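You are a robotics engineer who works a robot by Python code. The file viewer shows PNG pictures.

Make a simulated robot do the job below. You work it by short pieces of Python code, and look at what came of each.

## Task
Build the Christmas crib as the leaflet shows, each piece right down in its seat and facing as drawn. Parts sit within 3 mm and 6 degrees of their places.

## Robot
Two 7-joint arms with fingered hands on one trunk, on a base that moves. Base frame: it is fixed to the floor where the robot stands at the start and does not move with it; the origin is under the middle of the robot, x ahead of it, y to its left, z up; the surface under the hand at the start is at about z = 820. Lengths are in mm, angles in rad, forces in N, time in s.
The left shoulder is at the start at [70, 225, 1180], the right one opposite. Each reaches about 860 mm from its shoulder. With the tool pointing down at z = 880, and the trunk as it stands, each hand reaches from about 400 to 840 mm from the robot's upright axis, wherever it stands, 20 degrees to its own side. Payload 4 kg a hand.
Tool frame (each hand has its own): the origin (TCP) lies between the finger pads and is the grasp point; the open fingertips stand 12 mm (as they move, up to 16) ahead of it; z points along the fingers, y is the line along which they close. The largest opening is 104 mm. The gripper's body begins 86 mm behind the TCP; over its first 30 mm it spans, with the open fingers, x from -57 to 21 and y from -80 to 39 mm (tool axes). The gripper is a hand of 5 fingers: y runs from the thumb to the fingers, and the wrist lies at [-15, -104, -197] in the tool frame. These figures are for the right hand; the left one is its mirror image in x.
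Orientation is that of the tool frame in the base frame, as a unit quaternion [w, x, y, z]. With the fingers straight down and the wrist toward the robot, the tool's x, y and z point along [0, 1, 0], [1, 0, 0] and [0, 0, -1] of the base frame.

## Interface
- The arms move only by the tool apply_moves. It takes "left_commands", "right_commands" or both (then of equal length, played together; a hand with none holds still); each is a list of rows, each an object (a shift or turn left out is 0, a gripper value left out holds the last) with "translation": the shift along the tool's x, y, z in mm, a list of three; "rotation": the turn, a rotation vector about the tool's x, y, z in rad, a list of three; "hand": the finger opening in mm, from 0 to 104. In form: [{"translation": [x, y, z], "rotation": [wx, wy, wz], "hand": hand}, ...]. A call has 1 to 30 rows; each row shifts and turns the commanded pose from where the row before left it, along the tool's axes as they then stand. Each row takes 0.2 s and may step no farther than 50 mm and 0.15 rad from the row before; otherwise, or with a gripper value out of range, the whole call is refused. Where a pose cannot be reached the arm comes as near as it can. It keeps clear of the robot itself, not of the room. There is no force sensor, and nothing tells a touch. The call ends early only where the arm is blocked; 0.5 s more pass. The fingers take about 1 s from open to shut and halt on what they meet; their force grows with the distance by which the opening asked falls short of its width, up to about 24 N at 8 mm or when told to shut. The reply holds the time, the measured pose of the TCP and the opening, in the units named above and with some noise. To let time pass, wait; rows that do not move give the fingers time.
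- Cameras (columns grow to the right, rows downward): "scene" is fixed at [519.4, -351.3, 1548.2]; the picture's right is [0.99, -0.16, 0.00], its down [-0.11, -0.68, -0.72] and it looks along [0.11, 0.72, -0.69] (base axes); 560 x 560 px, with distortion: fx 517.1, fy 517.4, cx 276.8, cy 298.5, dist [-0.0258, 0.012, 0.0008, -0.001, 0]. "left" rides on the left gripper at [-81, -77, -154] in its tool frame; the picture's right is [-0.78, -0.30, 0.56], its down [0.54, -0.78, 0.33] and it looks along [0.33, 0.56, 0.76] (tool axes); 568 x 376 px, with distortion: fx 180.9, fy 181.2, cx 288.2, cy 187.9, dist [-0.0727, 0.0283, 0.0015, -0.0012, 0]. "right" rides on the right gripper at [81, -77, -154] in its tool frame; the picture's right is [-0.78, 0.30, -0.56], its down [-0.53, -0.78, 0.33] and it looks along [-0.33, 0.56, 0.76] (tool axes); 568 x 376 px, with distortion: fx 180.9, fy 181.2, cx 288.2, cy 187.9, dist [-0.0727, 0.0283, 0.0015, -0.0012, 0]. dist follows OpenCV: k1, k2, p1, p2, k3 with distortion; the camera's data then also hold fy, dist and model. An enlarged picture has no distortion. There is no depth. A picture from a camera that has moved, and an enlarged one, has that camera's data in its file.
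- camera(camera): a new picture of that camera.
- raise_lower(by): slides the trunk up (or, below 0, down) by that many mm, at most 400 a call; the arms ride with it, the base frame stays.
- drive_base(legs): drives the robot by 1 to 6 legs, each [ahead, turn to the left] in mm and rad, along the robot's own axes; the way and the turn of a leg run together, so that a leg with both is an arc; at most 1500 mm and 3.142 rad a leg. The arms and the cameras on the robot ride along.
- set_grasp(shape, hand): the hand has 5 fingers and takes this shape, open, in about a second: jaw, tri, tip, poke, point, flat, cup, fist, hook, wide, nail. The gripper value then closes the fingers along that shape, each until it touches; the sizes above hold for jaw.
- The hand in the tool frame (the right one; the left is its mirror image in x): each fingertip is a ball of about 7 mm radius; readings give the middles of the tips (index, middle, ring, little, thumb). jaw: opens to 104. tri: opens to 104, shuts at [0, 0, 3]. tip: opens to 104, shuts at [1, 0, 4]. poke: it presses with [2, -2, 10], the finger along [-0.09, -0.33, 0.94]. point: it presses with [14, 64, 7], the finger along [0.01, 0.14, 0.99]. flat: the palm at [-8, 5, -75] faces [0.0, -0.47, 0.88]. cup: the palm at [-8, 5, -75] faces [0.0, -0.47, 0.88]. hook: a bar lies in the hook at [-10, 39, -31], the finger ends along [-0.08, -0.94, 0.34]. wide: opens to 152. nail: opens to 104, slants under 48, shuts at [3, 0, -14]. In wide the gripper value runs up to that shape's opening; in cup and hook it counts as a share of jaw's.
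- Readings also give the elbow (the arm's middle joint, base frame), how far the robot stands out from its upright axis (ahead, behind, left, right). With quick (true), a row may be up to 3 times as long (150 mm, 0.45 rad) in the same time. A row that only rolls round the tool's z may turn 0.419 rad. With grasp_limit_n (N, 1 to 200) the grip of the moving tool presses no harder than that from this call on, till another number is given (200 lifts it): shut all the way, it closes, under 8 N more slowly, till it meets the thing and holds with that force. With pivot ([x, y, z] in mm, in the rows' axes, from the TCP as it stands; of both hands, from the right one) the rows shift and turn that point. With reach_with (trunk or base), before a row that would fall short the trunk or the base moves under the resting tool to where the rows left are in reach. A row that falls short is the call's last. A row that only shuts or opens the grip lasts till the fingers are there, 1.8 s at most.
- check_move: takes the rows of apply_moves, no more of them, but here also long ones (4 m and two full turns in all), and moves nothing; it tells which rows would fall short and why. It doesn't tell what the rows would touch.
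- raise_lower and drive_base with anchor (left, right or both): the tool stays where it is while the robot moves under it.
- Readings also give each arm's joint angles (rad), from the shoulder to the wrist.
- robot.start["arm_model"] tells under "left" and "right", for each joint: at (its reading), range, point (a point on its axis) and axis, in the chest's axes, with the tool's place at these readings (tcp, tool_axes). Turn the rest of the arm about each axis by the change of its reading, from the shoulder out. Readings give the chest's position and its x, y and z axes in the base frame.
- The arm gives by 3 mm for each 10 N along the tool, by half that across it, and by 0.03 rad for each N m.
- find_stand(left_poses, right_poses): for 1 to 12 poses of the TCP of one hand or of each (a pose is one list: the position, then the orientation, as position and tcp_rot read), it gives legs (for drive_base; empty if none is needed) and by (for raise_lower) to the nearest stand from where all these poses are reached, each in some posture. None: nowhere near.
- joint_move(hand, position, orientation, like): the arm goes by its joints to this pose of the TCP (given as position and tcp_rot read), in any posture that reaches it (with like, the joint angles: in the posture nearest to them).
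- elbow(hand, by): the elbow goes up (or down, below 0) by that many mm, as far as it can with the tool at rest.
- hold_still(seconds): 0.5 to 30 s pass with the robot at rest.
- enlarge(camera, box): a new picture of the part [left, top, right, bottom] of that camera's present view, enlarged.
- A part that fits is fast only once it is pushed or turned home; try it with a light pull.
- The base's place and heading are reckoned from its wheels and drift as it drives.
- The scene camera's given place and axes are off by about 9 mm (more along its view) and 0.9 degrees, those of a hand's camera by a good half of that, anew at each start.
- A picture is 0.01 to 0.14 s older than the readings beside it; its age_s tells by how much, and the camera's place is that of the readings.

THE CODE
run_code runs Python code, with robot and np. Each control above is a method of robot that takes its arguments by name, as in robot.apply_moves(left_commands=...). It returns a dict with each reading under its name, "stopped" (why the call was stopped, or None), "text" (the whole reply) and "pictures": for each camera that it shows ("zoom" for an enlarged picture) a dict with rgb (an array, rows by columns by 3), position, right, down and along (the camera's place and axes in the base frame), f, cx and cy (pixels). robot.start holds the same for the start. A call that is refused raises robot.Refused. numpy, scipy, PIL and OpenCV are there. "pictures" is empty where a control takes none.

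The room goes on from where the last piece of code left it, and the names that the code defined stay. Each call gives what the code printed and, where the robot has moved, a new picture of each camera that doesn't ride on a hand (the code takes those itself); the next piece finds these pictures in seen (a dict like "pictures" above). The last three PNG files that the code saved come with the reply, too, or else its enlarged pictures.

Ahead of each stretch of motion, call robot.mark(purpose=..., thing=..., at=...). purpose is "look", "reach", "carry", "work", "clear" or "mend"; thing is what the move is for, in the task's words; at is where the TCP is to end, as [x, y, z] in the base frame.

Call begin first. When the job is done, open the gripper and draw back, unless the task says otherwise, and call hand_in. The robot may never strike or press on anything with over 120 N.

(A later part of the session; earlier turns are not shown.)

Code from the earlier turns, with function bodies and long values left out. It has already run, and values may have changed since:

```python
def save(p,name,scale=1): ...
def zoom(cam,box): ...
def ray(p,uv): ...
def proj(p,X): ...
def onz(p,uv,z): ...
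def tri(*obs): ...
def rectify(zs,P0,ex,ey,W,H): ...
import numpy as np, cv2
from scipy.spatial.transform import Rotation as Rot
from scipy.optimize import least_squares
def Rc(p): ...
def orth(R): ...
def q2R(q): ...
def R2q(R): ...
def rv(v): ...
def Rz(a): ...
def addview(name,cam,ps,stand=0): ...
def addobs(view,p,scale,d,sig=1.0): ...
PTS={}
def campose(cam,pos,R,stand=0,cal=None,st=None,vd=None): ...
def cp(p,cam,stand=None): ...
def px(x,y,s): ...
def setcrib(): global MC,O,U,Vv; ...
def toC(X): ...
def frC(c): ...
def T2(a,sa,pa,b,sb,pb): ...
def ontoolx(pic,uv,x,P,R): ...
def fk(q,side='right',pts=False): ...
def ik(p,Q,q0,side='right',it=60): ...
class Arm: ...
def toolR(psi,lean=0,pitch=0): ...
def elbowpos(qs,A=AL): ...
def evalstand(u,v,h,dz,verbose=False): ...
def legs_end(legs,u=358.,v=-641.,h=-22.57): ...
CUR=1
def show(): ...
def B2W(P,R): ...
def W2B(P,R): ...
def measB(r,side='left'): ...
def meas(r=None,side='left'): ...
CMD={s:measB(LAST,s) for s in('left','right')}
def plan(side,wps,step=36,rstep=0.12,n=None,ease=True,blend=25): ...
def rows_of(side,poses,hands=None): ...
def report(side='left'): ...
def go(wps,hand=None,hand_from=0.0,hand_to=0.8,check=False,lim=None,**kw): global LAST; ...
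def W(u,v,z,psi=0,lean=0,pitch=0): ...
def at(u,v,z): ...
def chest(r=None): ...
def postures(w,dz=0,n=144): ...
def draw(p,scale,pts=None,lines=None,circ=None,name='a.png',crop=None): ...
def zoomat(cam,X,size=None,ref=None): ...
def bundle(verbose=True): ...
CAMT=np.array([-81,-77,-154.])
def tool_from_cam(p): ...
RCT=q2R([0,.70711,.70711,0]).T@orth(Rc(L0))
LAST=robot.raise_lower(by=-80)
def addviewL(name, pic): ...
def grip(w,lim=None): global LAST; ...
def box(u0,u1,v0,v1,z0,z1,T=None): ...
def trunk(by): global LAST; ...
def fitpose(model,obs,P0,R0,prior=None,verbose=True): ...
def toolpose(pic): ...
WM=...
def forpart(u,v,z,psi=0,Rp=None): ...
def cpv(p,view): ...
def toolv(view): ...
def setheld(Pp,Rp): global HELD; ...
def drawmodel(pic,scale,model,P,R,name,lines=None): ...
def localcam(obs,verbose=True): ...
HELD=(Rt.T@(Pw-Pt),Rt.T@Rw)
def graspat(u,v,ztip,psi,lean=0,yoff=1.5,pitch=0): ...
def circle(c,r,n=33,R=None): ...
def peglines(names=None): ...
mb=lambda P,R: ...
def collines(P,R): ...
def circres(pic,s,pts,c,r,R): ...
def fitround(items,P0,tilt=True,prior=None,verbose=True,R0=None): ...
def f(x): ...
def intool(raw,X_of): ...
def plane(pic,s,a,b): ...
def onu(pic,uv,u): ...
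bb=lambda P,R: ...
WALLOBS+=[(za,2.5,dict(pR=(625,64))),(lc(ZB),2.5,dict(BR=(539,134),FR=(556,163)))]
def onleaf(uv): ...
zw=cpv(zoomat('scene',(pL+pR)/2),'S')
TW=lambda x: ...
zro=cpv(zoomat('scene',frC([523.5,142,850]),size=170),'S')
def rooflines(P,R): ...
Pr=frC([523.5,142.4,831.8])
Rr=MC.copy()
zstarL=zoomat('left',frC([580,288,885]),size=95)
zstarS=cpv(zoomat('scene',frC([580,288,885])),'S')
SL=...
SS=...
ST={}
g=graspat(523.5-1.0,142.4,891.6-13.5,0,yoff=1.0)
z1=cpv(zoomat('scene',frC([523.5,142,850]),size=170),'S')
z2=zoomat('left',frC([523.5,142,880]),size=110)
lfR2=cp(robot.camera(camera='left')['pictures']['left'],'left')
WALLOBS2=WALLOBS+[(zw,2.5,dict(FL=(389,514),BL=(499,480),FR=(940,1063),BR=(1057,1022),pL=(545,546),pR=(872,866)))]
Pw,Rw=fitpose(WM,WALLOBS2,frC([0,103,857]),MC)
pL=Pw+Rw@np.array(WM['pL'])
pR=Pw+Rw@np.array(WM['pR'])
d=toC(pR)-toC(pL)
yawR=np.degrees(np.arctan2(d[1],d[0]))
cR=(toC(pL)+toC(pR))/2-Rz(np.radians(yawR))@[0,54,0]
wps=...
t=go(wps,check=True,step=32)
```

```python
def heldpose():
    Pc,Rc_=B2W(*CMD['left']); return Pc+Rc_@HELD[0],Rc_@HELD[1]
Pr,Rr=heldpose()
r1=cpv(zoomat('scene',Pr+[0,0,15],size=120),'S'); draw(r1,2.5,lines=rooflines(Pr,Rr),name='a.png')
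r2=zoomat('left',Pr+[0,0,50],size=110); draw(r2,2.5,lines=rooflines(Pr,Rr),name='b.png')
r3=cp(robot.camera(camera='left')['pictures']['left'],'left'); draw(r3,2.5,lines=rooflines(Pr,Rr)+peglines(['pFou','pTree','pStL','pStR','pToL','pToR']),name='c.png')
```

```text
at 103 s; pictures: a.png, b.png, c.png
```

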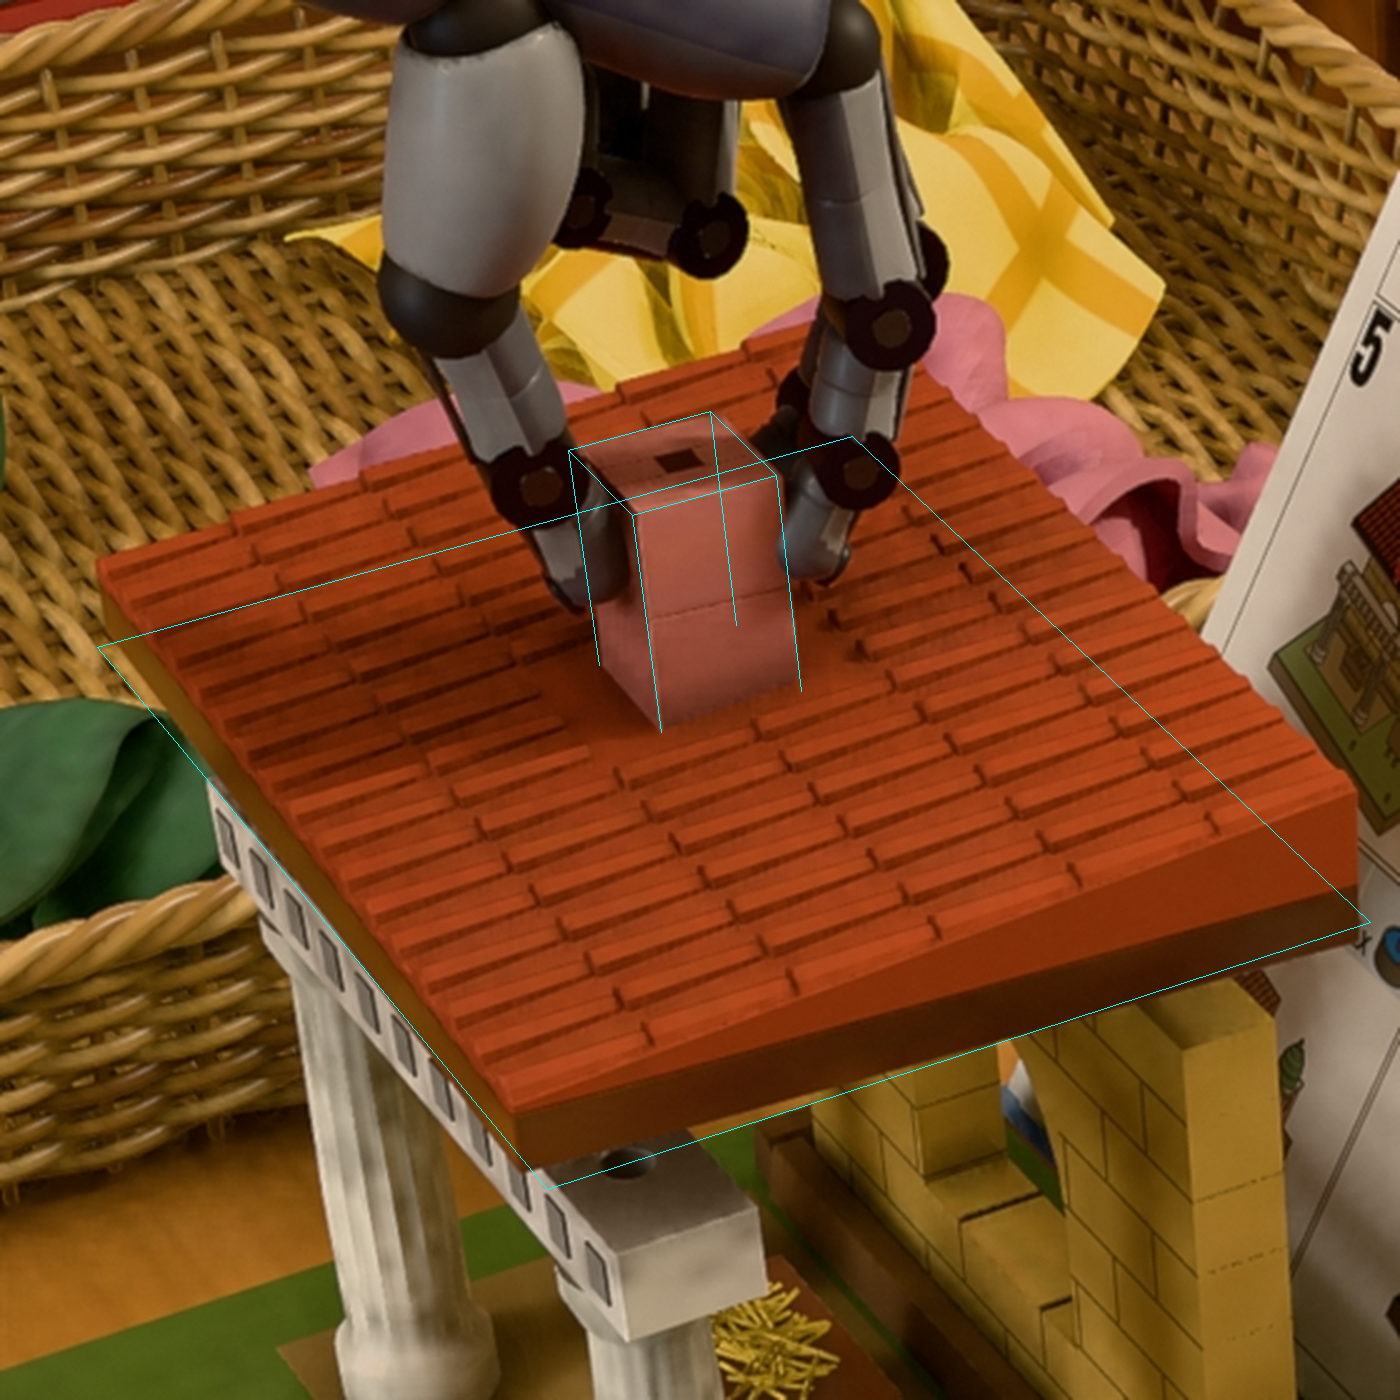

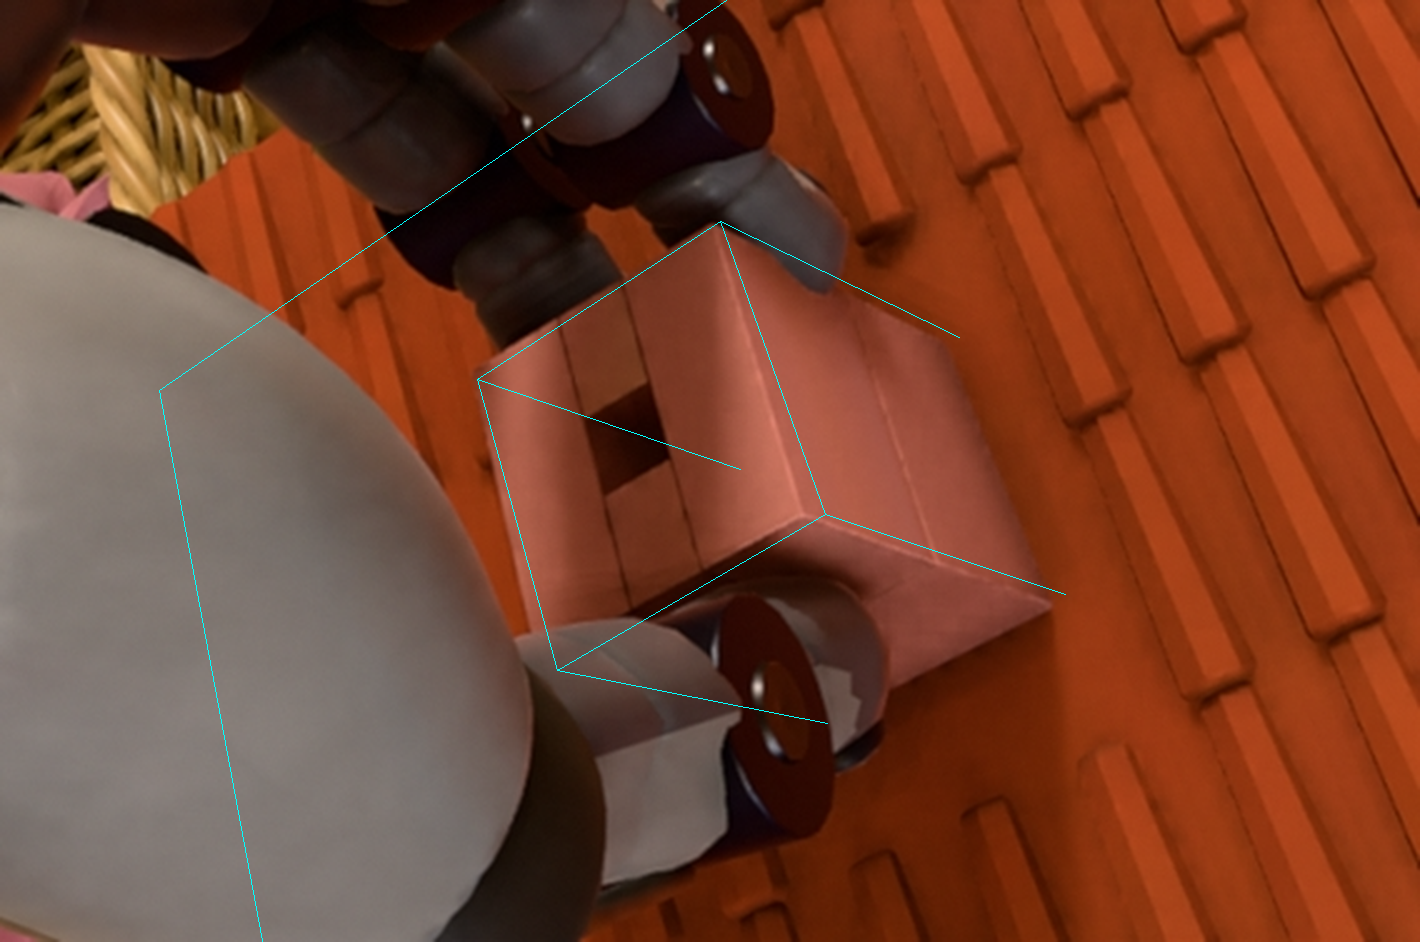

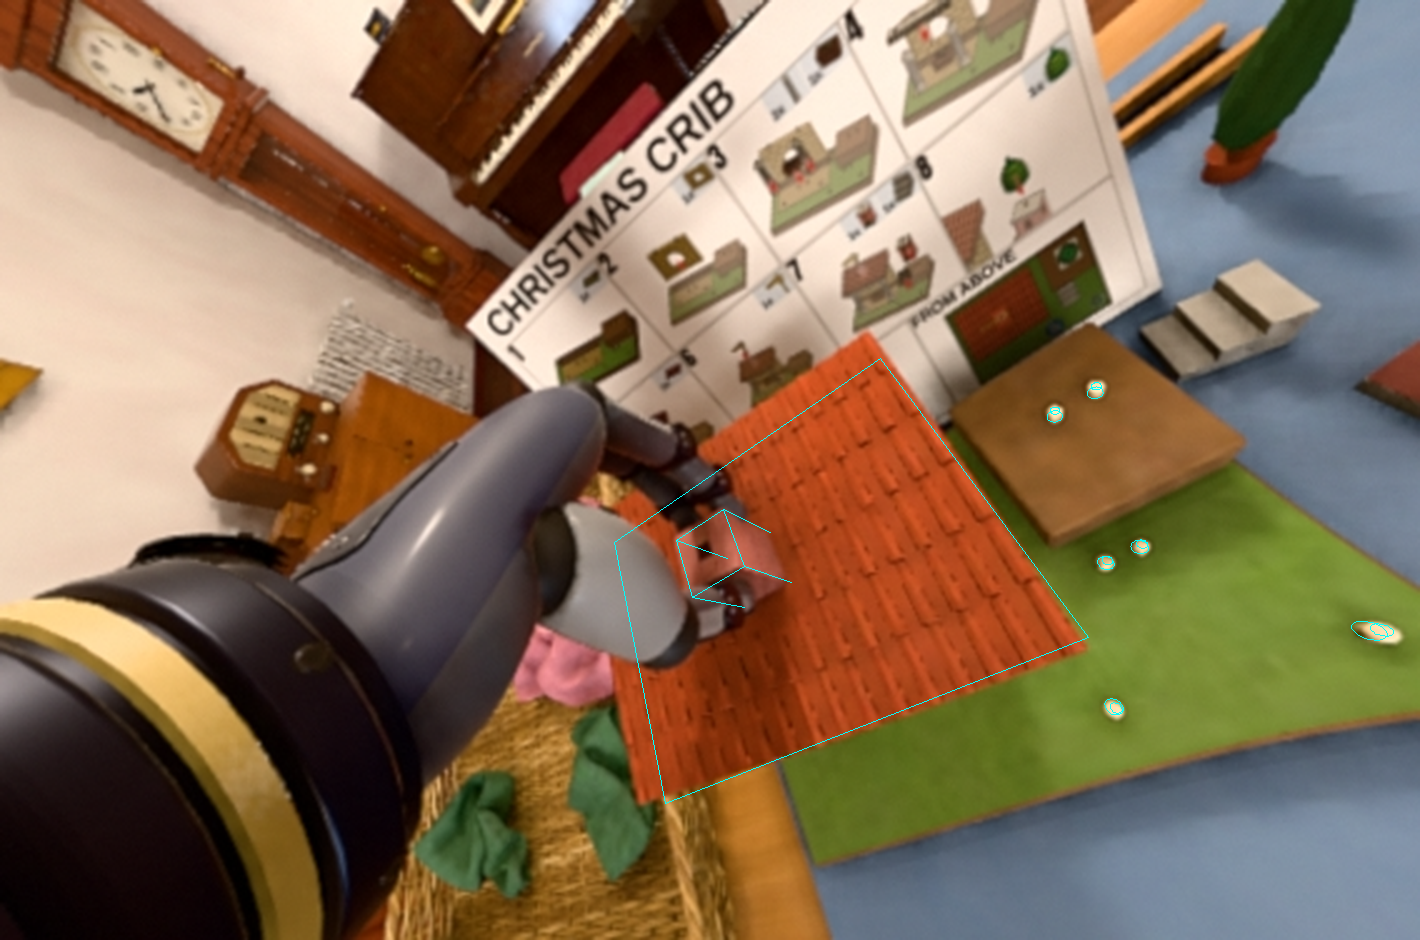

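```python
TR=lambda x:Pr+Rr@np.array(x,float)
r4=cpv(zoomat('scene',TR([60,0,10])),'S'); save(r4,'a.png',2.5)
r5=zoomat('left',TR([110,-45,-20]),size=130); draw(r5,2.5,lines=peglines(['pFou','pTree','pStL','pStR','pToL','pToR']),name='b.png')
r6=zoomat('left',TR([130,60,-20]),size=140); draw(r6,2.5,lines=peglines(['pFou','pTree','pStL','pStR','pToL','pToR']),name='c.png')
```

```text
at 103 s; pictures: a.png, b.png, c.png
```

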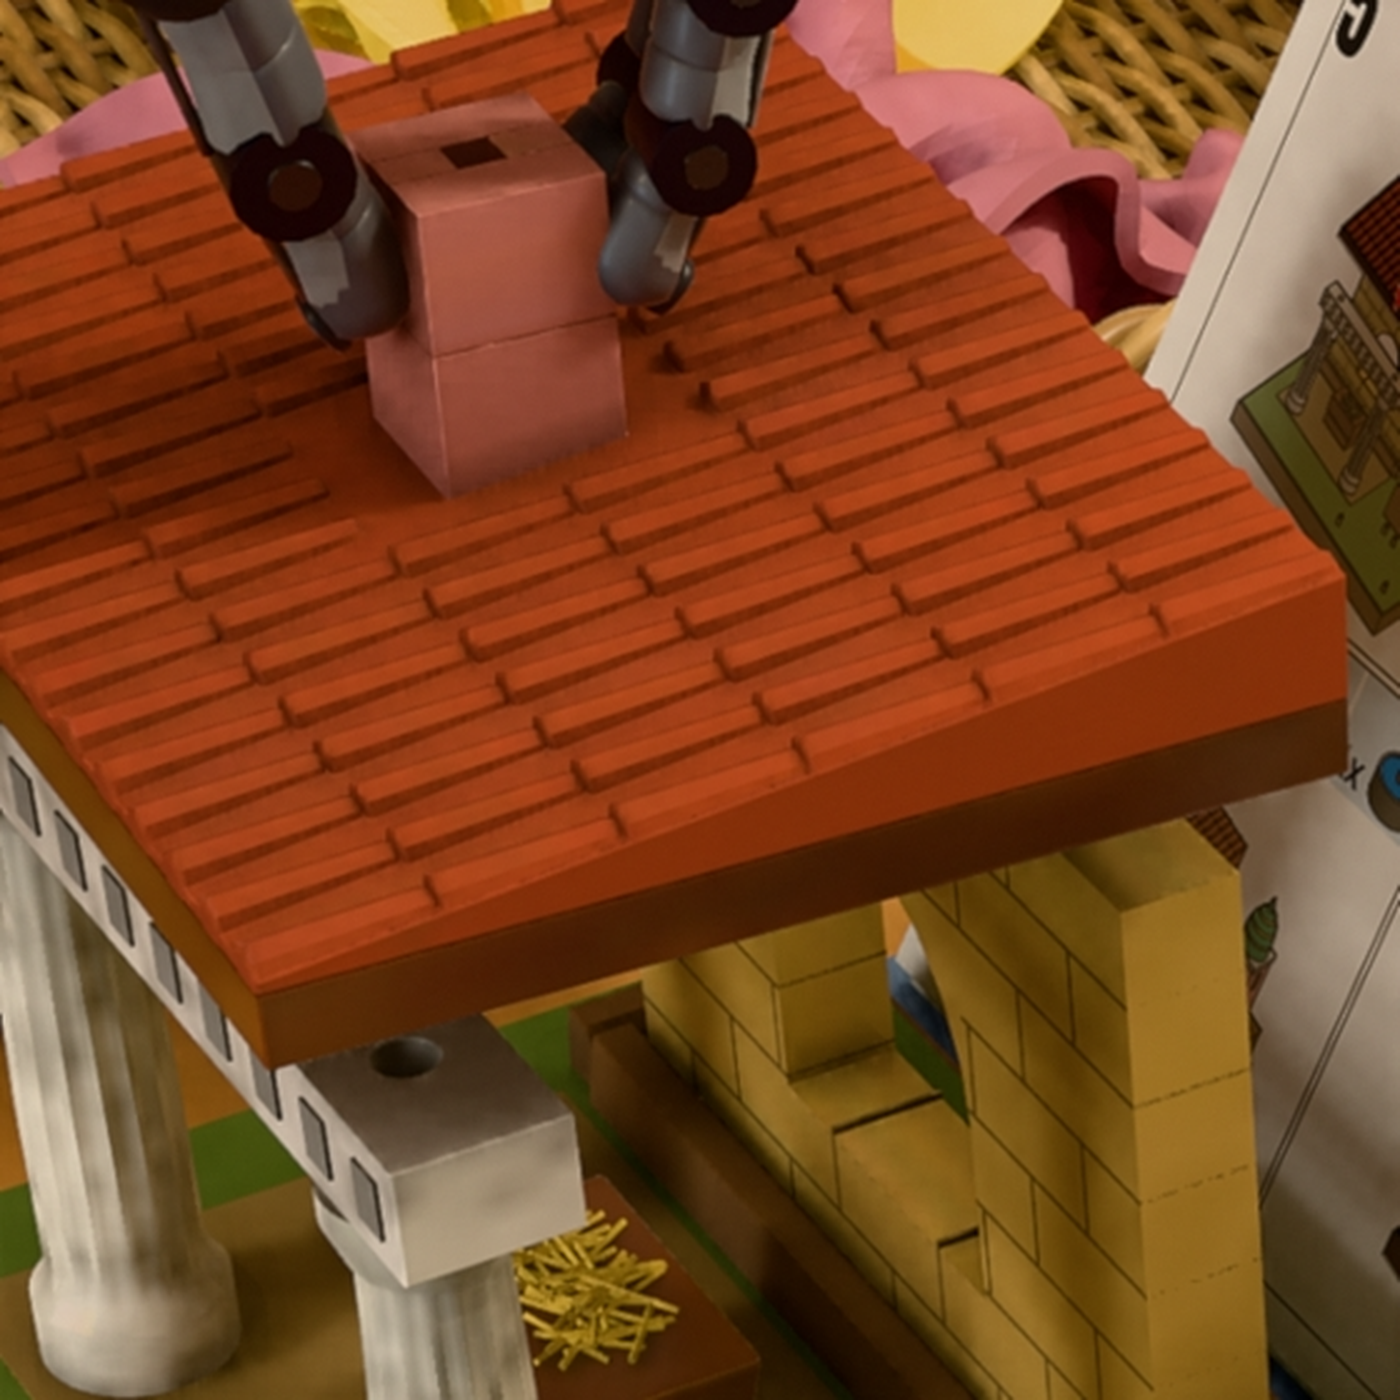

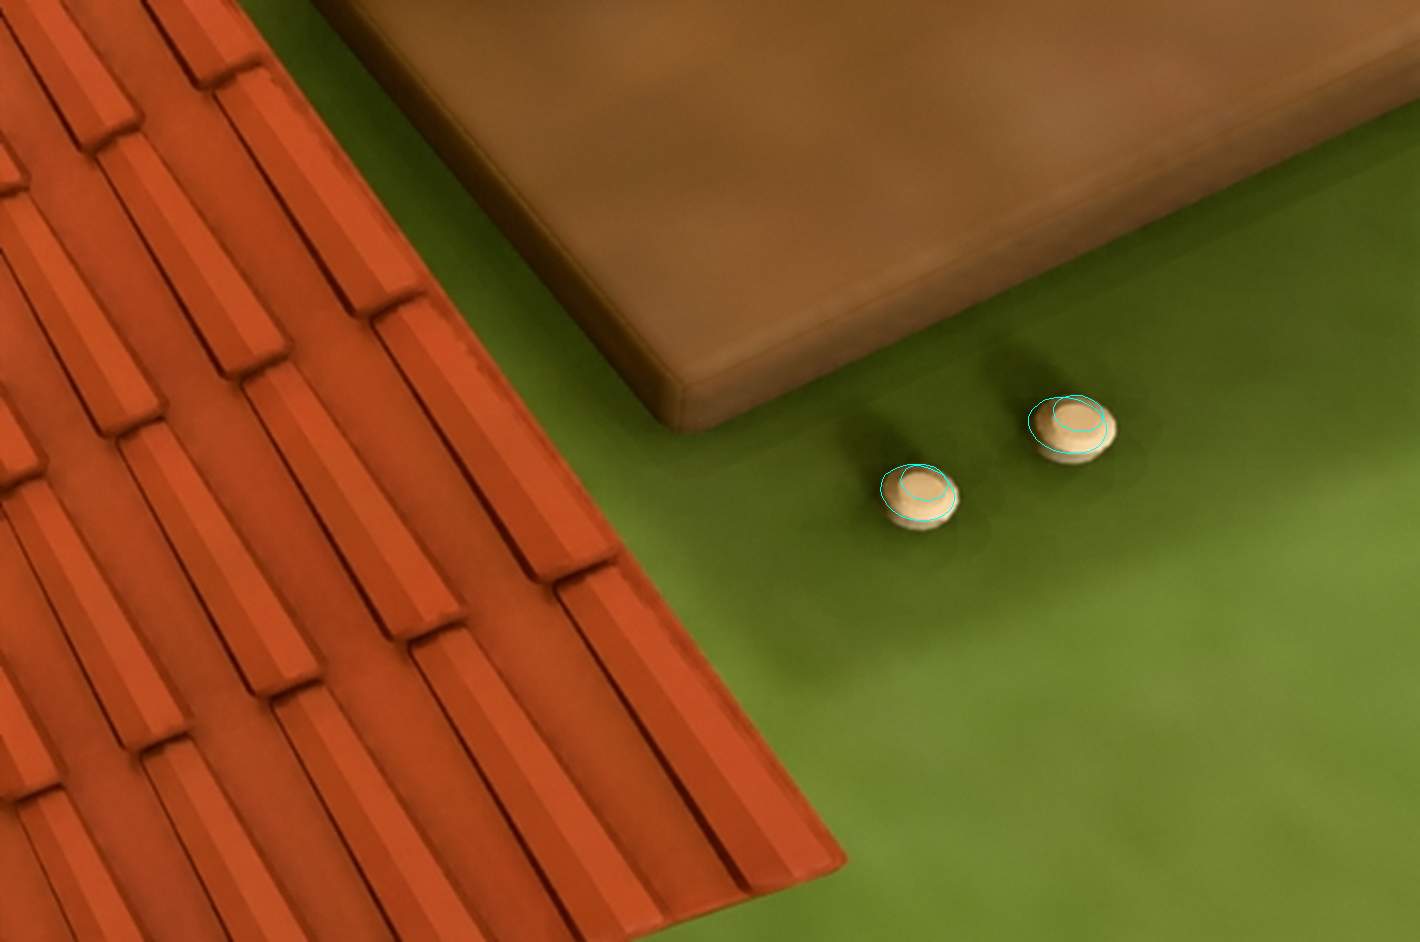

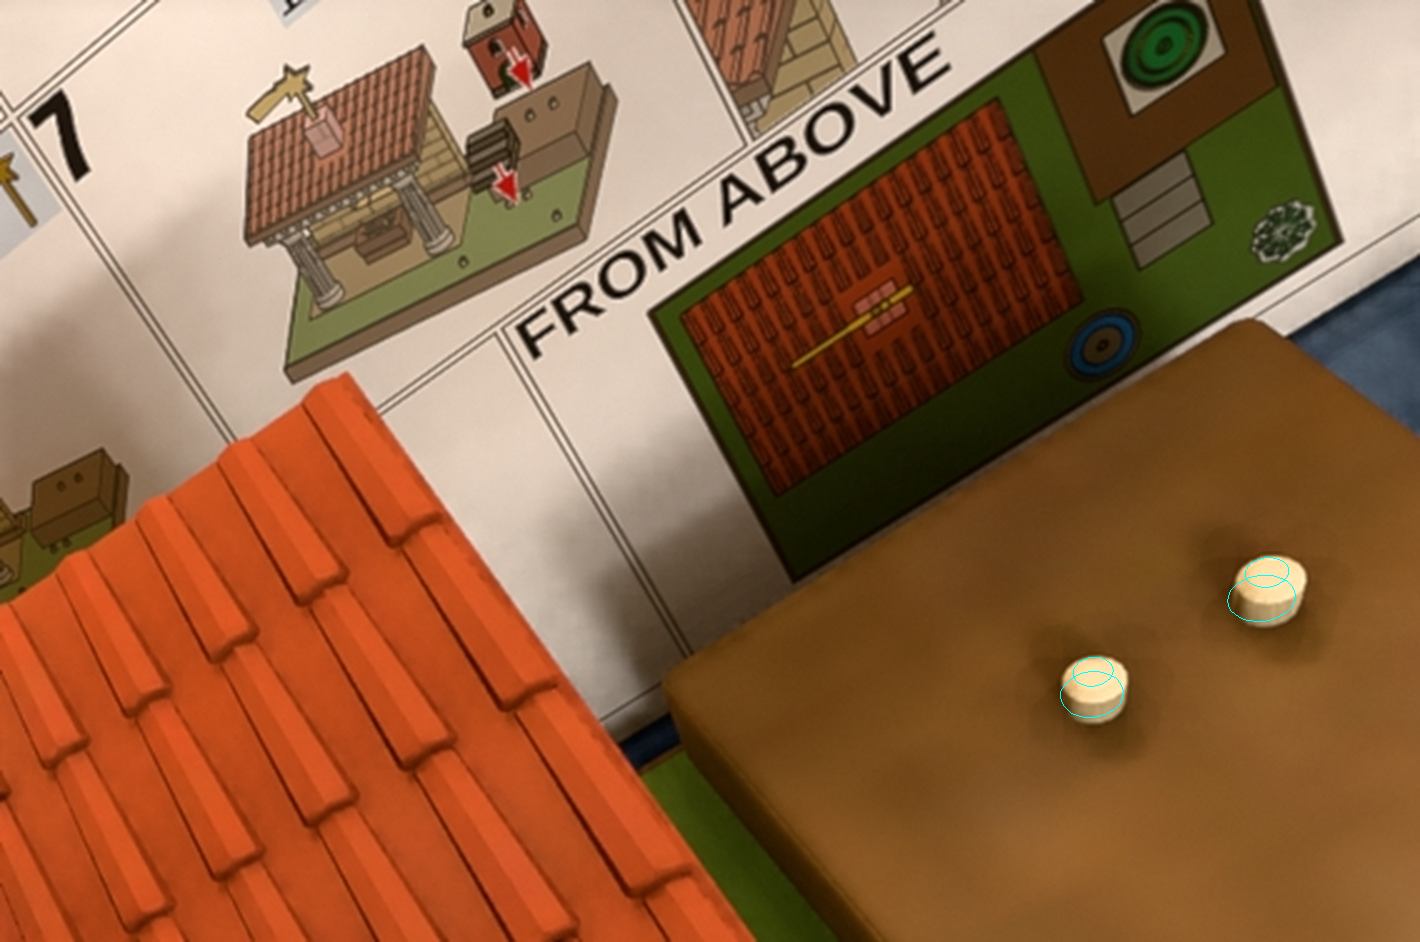

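```python
lc=localcam([(r5,2.5,dict(pStL=(924,486),pStR=(1078,417))),(r6,2.5,dict(pToL=(1095,675),pToR=(1270,576)))])
def rmodel(d):
    a,b,t,w,H,c,cv,m,hb=d
    M={'FR':(a,-b,0),'BR':(a,b,0),'FL':(-a,-b,0),'BL':(-a,b,0),'FRs':(a,-b,t),'BRs':(a,b,t),'FLs':(-a,-b,t),'BRw':(a,b,w),'BLw':(-a,b,w),
       'cFL':(-c,cv-c,H),'cBL':(-c,cv+c,H),'cBR':(c,cv+c,H),'cFR':(c,cv-c,H),'h':(0,cv,H),'mFR':(c,cv-c,m),'mBR':(c,cv+c,m),
       'bFR':(c,cv-c,t+(w-t)*(b+cv-c)/(2*b)+hb),'bBR':(c,cv+c,t+(w-t)*(b+cv+c)/(2*b)+hb),'hL':(-50,54,0),'hR':(50,54,0)}
    return M
obsAir=[(r4,2.5,dict(FR=(272,1070),FRs=(260,995),BR=(1347,770),BRs=(1346,698),BRw=(1344,578),cFL=(343,136),cBL=(530,91),cBR=(603,171),cFR=(420,217),h=(472,152),mFR=(437,358),mBR=(617,316),bFR=(449,498),bBR=(627,434))),
        (r1,2.5,dict(FL=(104,618))),
        (lc(r2),2.5,dict(cBR=(720,226),cFR=(806,516),cBL=(472,373),h=(628,439),bFR=(1053,605),mFR=(938,562),mBR=(851,297),bBR=(946,346))),
        (lc(r5),2.5,dict(FRs=(847,860))),(lc(r6),2.5,dict(BRw=(348,373)))]
obsMat=[(zro,2.5,dict(BRw=(1344,857),BRs=(1314,918),cFL=(638,553),cBL=(738,498),cBR=(826,585),cFR=(723,644),h=(731,568),bFR=(693,763),mFR=(712,702),FRs=(738,1278)))]
def resobs(M,P,R,obs):
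    out=[]
    for pic,s,d in obs:
        X=np.array([P+R@np.array(M[k],float) for k in d]); uv=np.array([px(*d[k],s) for k in d])
        out.append(((proj(pic,X)-uv)*(((X-pic['position'])@pic['along'])/pic['f'])[:,None]).ravel())
    return np.concatenate(out)
d0=np.array([99.5,74.7,10,26,60,13,0,40,0])
def res(x):
    M=rmodel(x[:9]); P=Pr+MC@x[9:12]; R=rv(MC@x[12:15]/1000)@Rr
    P2=frC([523.5+x[15],142.4+x[16],831.8+x[17]]); R2=MC@Rz(x[18]/1000)
    return np.r_[resobs(M,P,R,obsAir),resobs(M,P2,R2,obsMat),x[17]*0.1]
s=least_squares(res,np.r_[d0,np.zeros(10)]); x=s.x
print(np.round(x[:9],2)); Pf=Pr+MC@x[9:12]; Rf=rv(MC@x[12:15]/1000)@Rr
print(np.round(toC(Pf),1),np.round(np.degrees(Rot.from_matrix(MC.T@Rf).as_rotvec()),2),'mat',np.round(x[15:],1)); print(np.round(s.fun,1))
RM=rmodel(x[:9])
for k in ['hL','hR','FR','BR','FL','BL']: print(k,np.round(toC(Pf+Rf@np.array(RM[k])),1))
for k,p_ in dict(FR=(1122,911),BR=(1239,873)).items(): print(k,np.round(toC(onz(r4,px(*p_,2.5),(Pw+Rw@np.array(WM[k]))[2]))-toC(Pw+Rw@np.array(WM[k])),1))
```

```text
cam [ 0.2 -0.1  0.1 -0.6 -0.5  0.6] res [ 0.1 -0.1  0.1 -0.   0.  -0.  -0.1  0. ]
[100.46  74.45   9.72  28.14  58.31  12.8    0.55  38.21   0.56]
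[  -2.5   49.6 1004.4] [-1.62 -0.12 -2.09] mat [-1.3  1.  -1.2 -7.7]
[-0.4 -0.3 -0.   0.6 -0.3 -0.1 -0.3  0.7 -0.3 -0.3 -0.1 -0.3 -0.7  0.1
  0.1  0.3 -0.2 -0.   0.1  0.2 -0.4  0.3 -0.1 -0.  -0.1  0.3 -0.1 -0.1
 -0.4  0.5 -0.4 -0.2 -0.2 -0.4  0.4 -0.4  0.1 -0.3 -0.2 -0.3 -0.1 -0.2
 -0.5 -0.6 -0.4 -0.6 -0.2 -0.5  0.3 -0.2  0.   0.6  1.2 -0.7  0.  -0.1
 -0.1  0.4 -0.3  0.3  0.2 -0.6 -0.   0.3 -0.1  0.4 -0.8  0.4 -0.1 -0.9
 -0.1]
hL [ -50.5  105.4 1002.8]
hR [  49.4  101.8 1003. ]
FR [  95.2  -28.4 1006.8]
BR [ 100.6  120.3 1002.6]
FL [-105.6  -21.1 1006.3]
BL [-100.2  127.7 1002.1]
FR [0.3 0.1 0. ]
BR [ 0.4 -0.1  0. ]
at 103 s; pictures: none, as the robot has not moved
```

```python
def rooflines(P,R):
    T=lambda k:P+R@np.array(RM[k],float)
    return [[T(k) for k in ['cFL','cBL','cBR','cFR','cFL']],[T(k) for k in ['FL','FR','BR','BRs','FRs','FLs','FL']],[T(k) for k in ['FRs','BRw','BLw','FLs']],[T('cFR'),T('bFR'),T('bBR'),T('cBR')]]
TR=lambda x:Pf+Rf@np.array(x,float)
r7=zoomat('left',TR([-100,-75,10]),size=95); draw(lc(r7),2.5,lines=rooflines(Pf,Rf),name='a.png')
r8=cpv(zoomat('scene',TR([-60,0,10])),'S'); draw(r8,2.5,lines=rooflines(Pf,Rf),name='b.png')
r9=zoomat('left',frC([140,-60,864]),size=140); draw(lc(r9),2.5,lines=peglines(),name='c.png')
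```

```text
at 103 s; pictures: a.png, b.png, c.png
```

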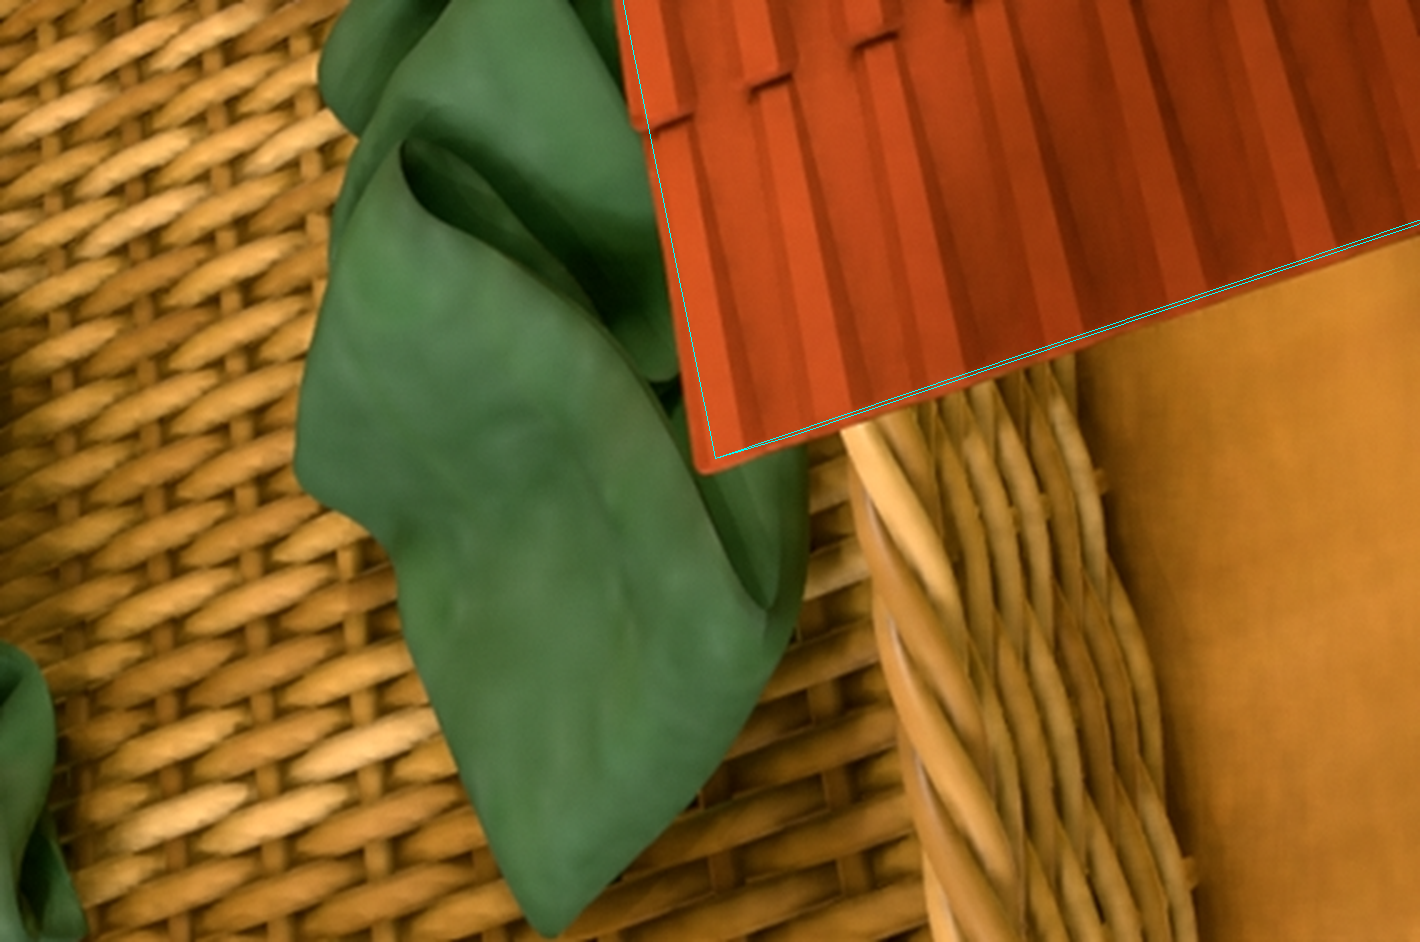

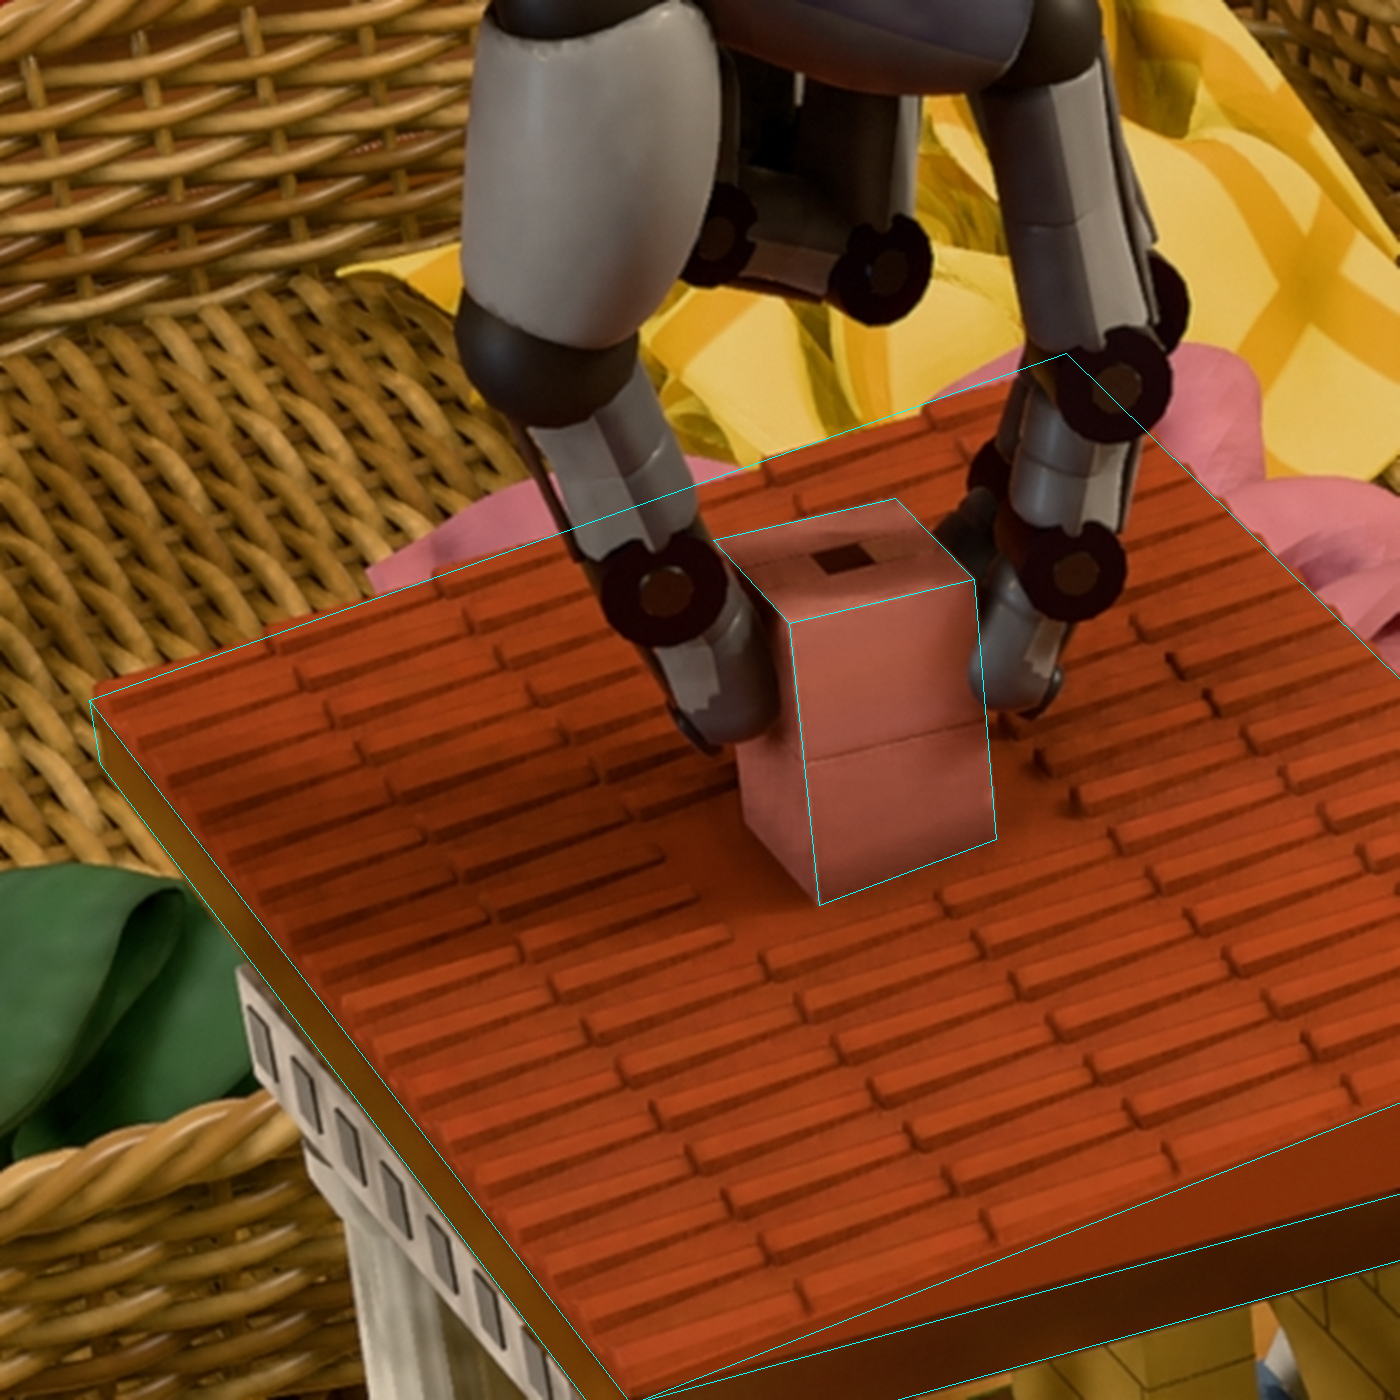

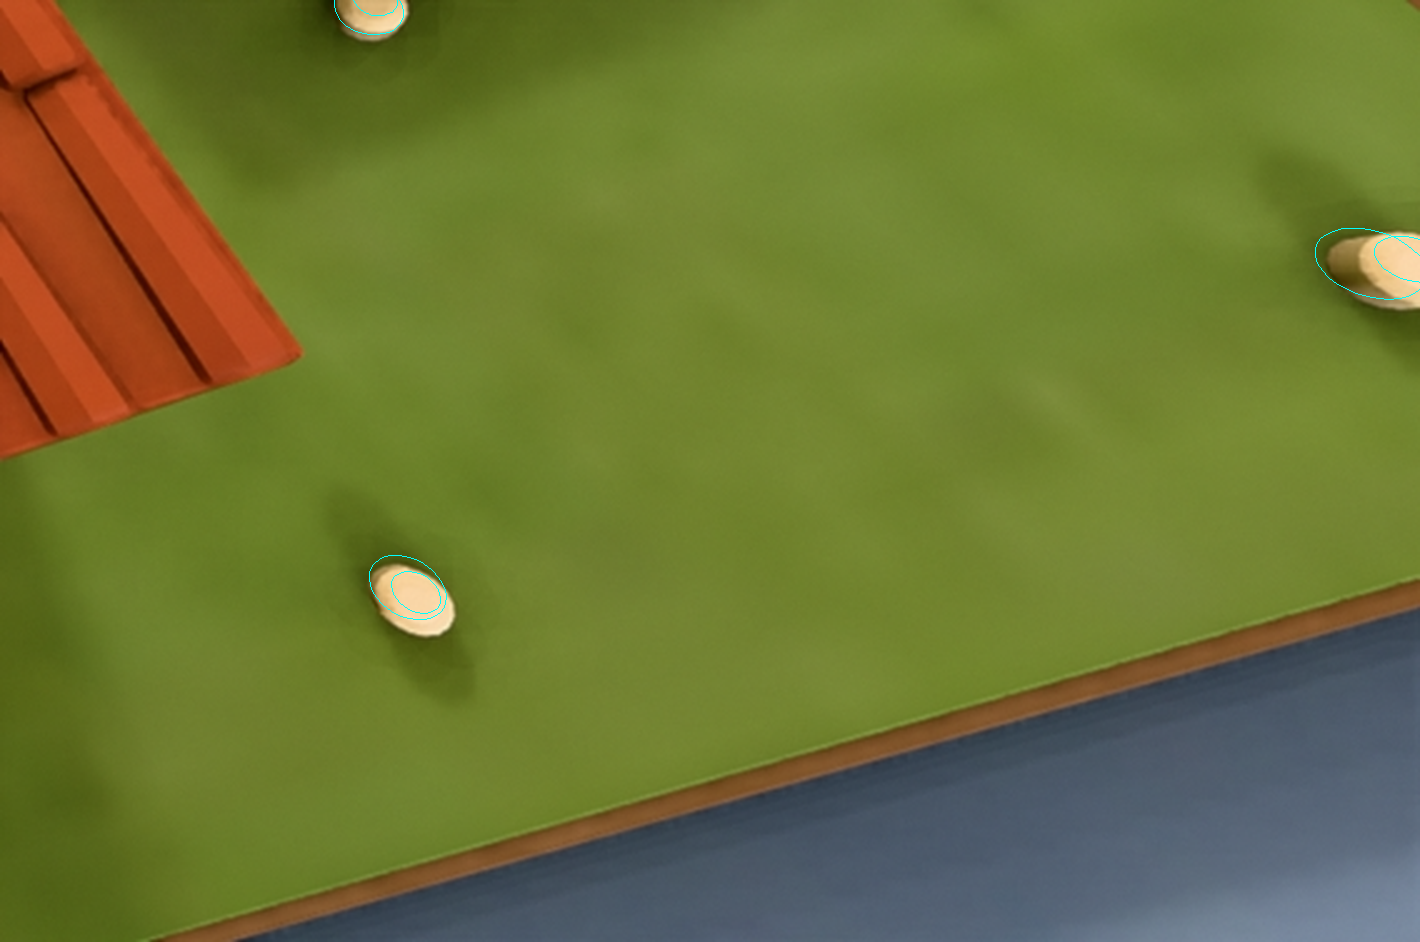

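```python
def leftmaker(raw0):
    p0=raw0.get('raw',raw0); P,R=measB(LAST); pos=(np.array(p0['position'])+P+R@CAMT)/2; Q=orth(Rc(p0)+R@RCT)
    def mk(raw,x):
        raw=raw.get('raw',raw); P_,Q_=campose('left',pos,Q,CUR,vd=x); q=dict(raw); q['position']=P_; q['right'],q['down'],q['along']=Q_.T; q['raw']=raw; return q
    return mk
mk=leftmaker(r5)
known=[(r5,2.5,dict(pStL=(924,486),pStR=(1078,417))),(r6,2.5,dict(pToL=(1095,675),pToR=(1270,576))),(r9,2.5,dict(pFou=(418,602)))]
oS=[obsAir[0],(r8,2.5,dict(FL=(101,766),FLs=(90,702)))]
oL=[(r2,2.5,obsAir[2][2]),(r5,2.5,dict(FRs=(847,860))),(r6,2.5,dict(BRw=(348,373))),(r7,2.5,dict(FLs=(702,474))),(r9,2.5,dict(FRs=(303,356)))]
def res(x):
    M=rmodel(x[:9]); P=Pr+MC@x[9:12]; R=rv(MC@x[12:15]/1000)@Rr
    P2=frC([523.5+x[15],142.4+x[16],831.8+x[17]]); R2=MC@Rz(x[18]/1000); c=x[19:25]
    return np.r_[resobs(M,P,R,oS),resobs(M,P,R,[(mk(a,c),b,d) for a,b,d in oL]),resobs(PTS,np.zeros(3),np.eye(3),[(mk(a,c),b,d) for a,b,d in known]),
                 0.5*resobs(M,P2,R2,obsMat),x[17]*0.1,x[6],c/np.array([.6,.6,.6,2,2,2])*.25]
s=least_squares(res,np.r_[d0,np.zeros(16)]); x=s.x
print(np.round(x[:9],2)); Pf=Pr+MC@x[9:12]; Rf=rv(MC@x[12:15]/1000)@Rr
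print(np.round(toC(Pf),1),np.round(np.degrees(Rot.from_matrix(MC.T@Rf).as_rotvec()),2),'mat',np.round(x[15:19],1),'cam',np.round(x[19:],1)); print(np.round(s.fun,1))
RM=rmodel(x[:9])
for k in ['hL','hR','FR','BR','FL','BL']: print(k,np.round(toC(Pf+Rf@np.array(RM[k])),1))
```

```text
[99.9  74.57 10.44 28.12 58.7  12.76  0.3  38.57  0.62]
[  -2.1   49.8 1004.4] [-1.64  0.06 -2.03] mat [-0.3  0.   0.2 -8.6] cam [ 0.9  0.3 -0.6 -2.1  0.  -0.3]
[-0.3 -0.1  0.1  0.2 -0.1  0.  -0.1  0.2 -0.  -0.   0.1 -0.4 -0.5  0.
  0.2  0.3  0.  -0.   0.2  0.2 -0.3  0.3 -0.1 -0.   0.   0.2 -0.1  0.
  0.2  0.1  0.1 -0.6 -0.4 -0.  -0.1 -0.1  0.2 -0.1  0.1 -0.  -0.1  0.2
  0.   0.2 -0.5 -0.3 -0.4 -0.2  0.2 -0.   0.1 -0.   0.7 -0.   0.1 -0.3
  0.2  0.4  0.2  0.4  0.   0.2 -0.1  0.2 -0.1 -0.7  0.   0.3  0.7 -0.6
  0.  -0.  -0.   0.2 -0.2  0.2  0.1 -0.2 -0.   0.2 -0.1  0.3 -0.4  0.3
 -0.2 -0.5  0.   0.3  0.4  0.1 -0.2 -0.3  0.  -0. ]
hL [ -50.1  105.5 1002.8]
hR [  49.8  101.9 1002.8]
FR [  95.1  -28.3 1006.5]
BR [ 100.4  120.7 1002.2]
FL [-104.5  -21.2 1006.6]
BL [ -99.3  127.8 1002.3]
at 103 s; pictures: none, as the robot has not moved
```

```python
setheld(Pf,Rf)
cR=(toC(pL)+toC(pR))/2-Rz(np.radians(yawR))@[0,54.1,0]
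go([forpart(cR[0]+0.2,cR[1],992.5,yawR)],step=6)
Pr,Rr=heldpose()
TR=lambda x:Pr+Rr@np.array(x,float)
r4=cpv(zoomat('scene',TR([60,0,10])),'S'); draw(r4,2.5,lines=rooflines(Pr,Rr),name='a.png')
r5=zoomat('left',TR([110,-55,-20]),size=150); draw(r5,2.5,lines=rooflines(Pr,Rr)+peglines(['pFou','pTree','pStL','pStR','pToL','pToR']),name='b.png')
r6=zoomat('left',TR([130,60,-20]),size=150); draw(r6,2.5,lines=rooflines(Pr,Rr)+peglines(['pFou','pTree','pStL','pStR','pToL','pToR']),name='c.png')
```

```text
left TCP [7.0000e-01 5.0100e+01 1.0412e+03] err [ 0.9 -0.5 -1. ] rot err(mrad) [-3.  1. -5.] w 18.1 q [ 1.71  2.34 -1.69  1.93  1.31 -0.93  0.26] elbow [ -56. -370. 1234.] chest z 1265.2 stop None
at 104 s; pictures: scene, a.png, b.png, c.png
```

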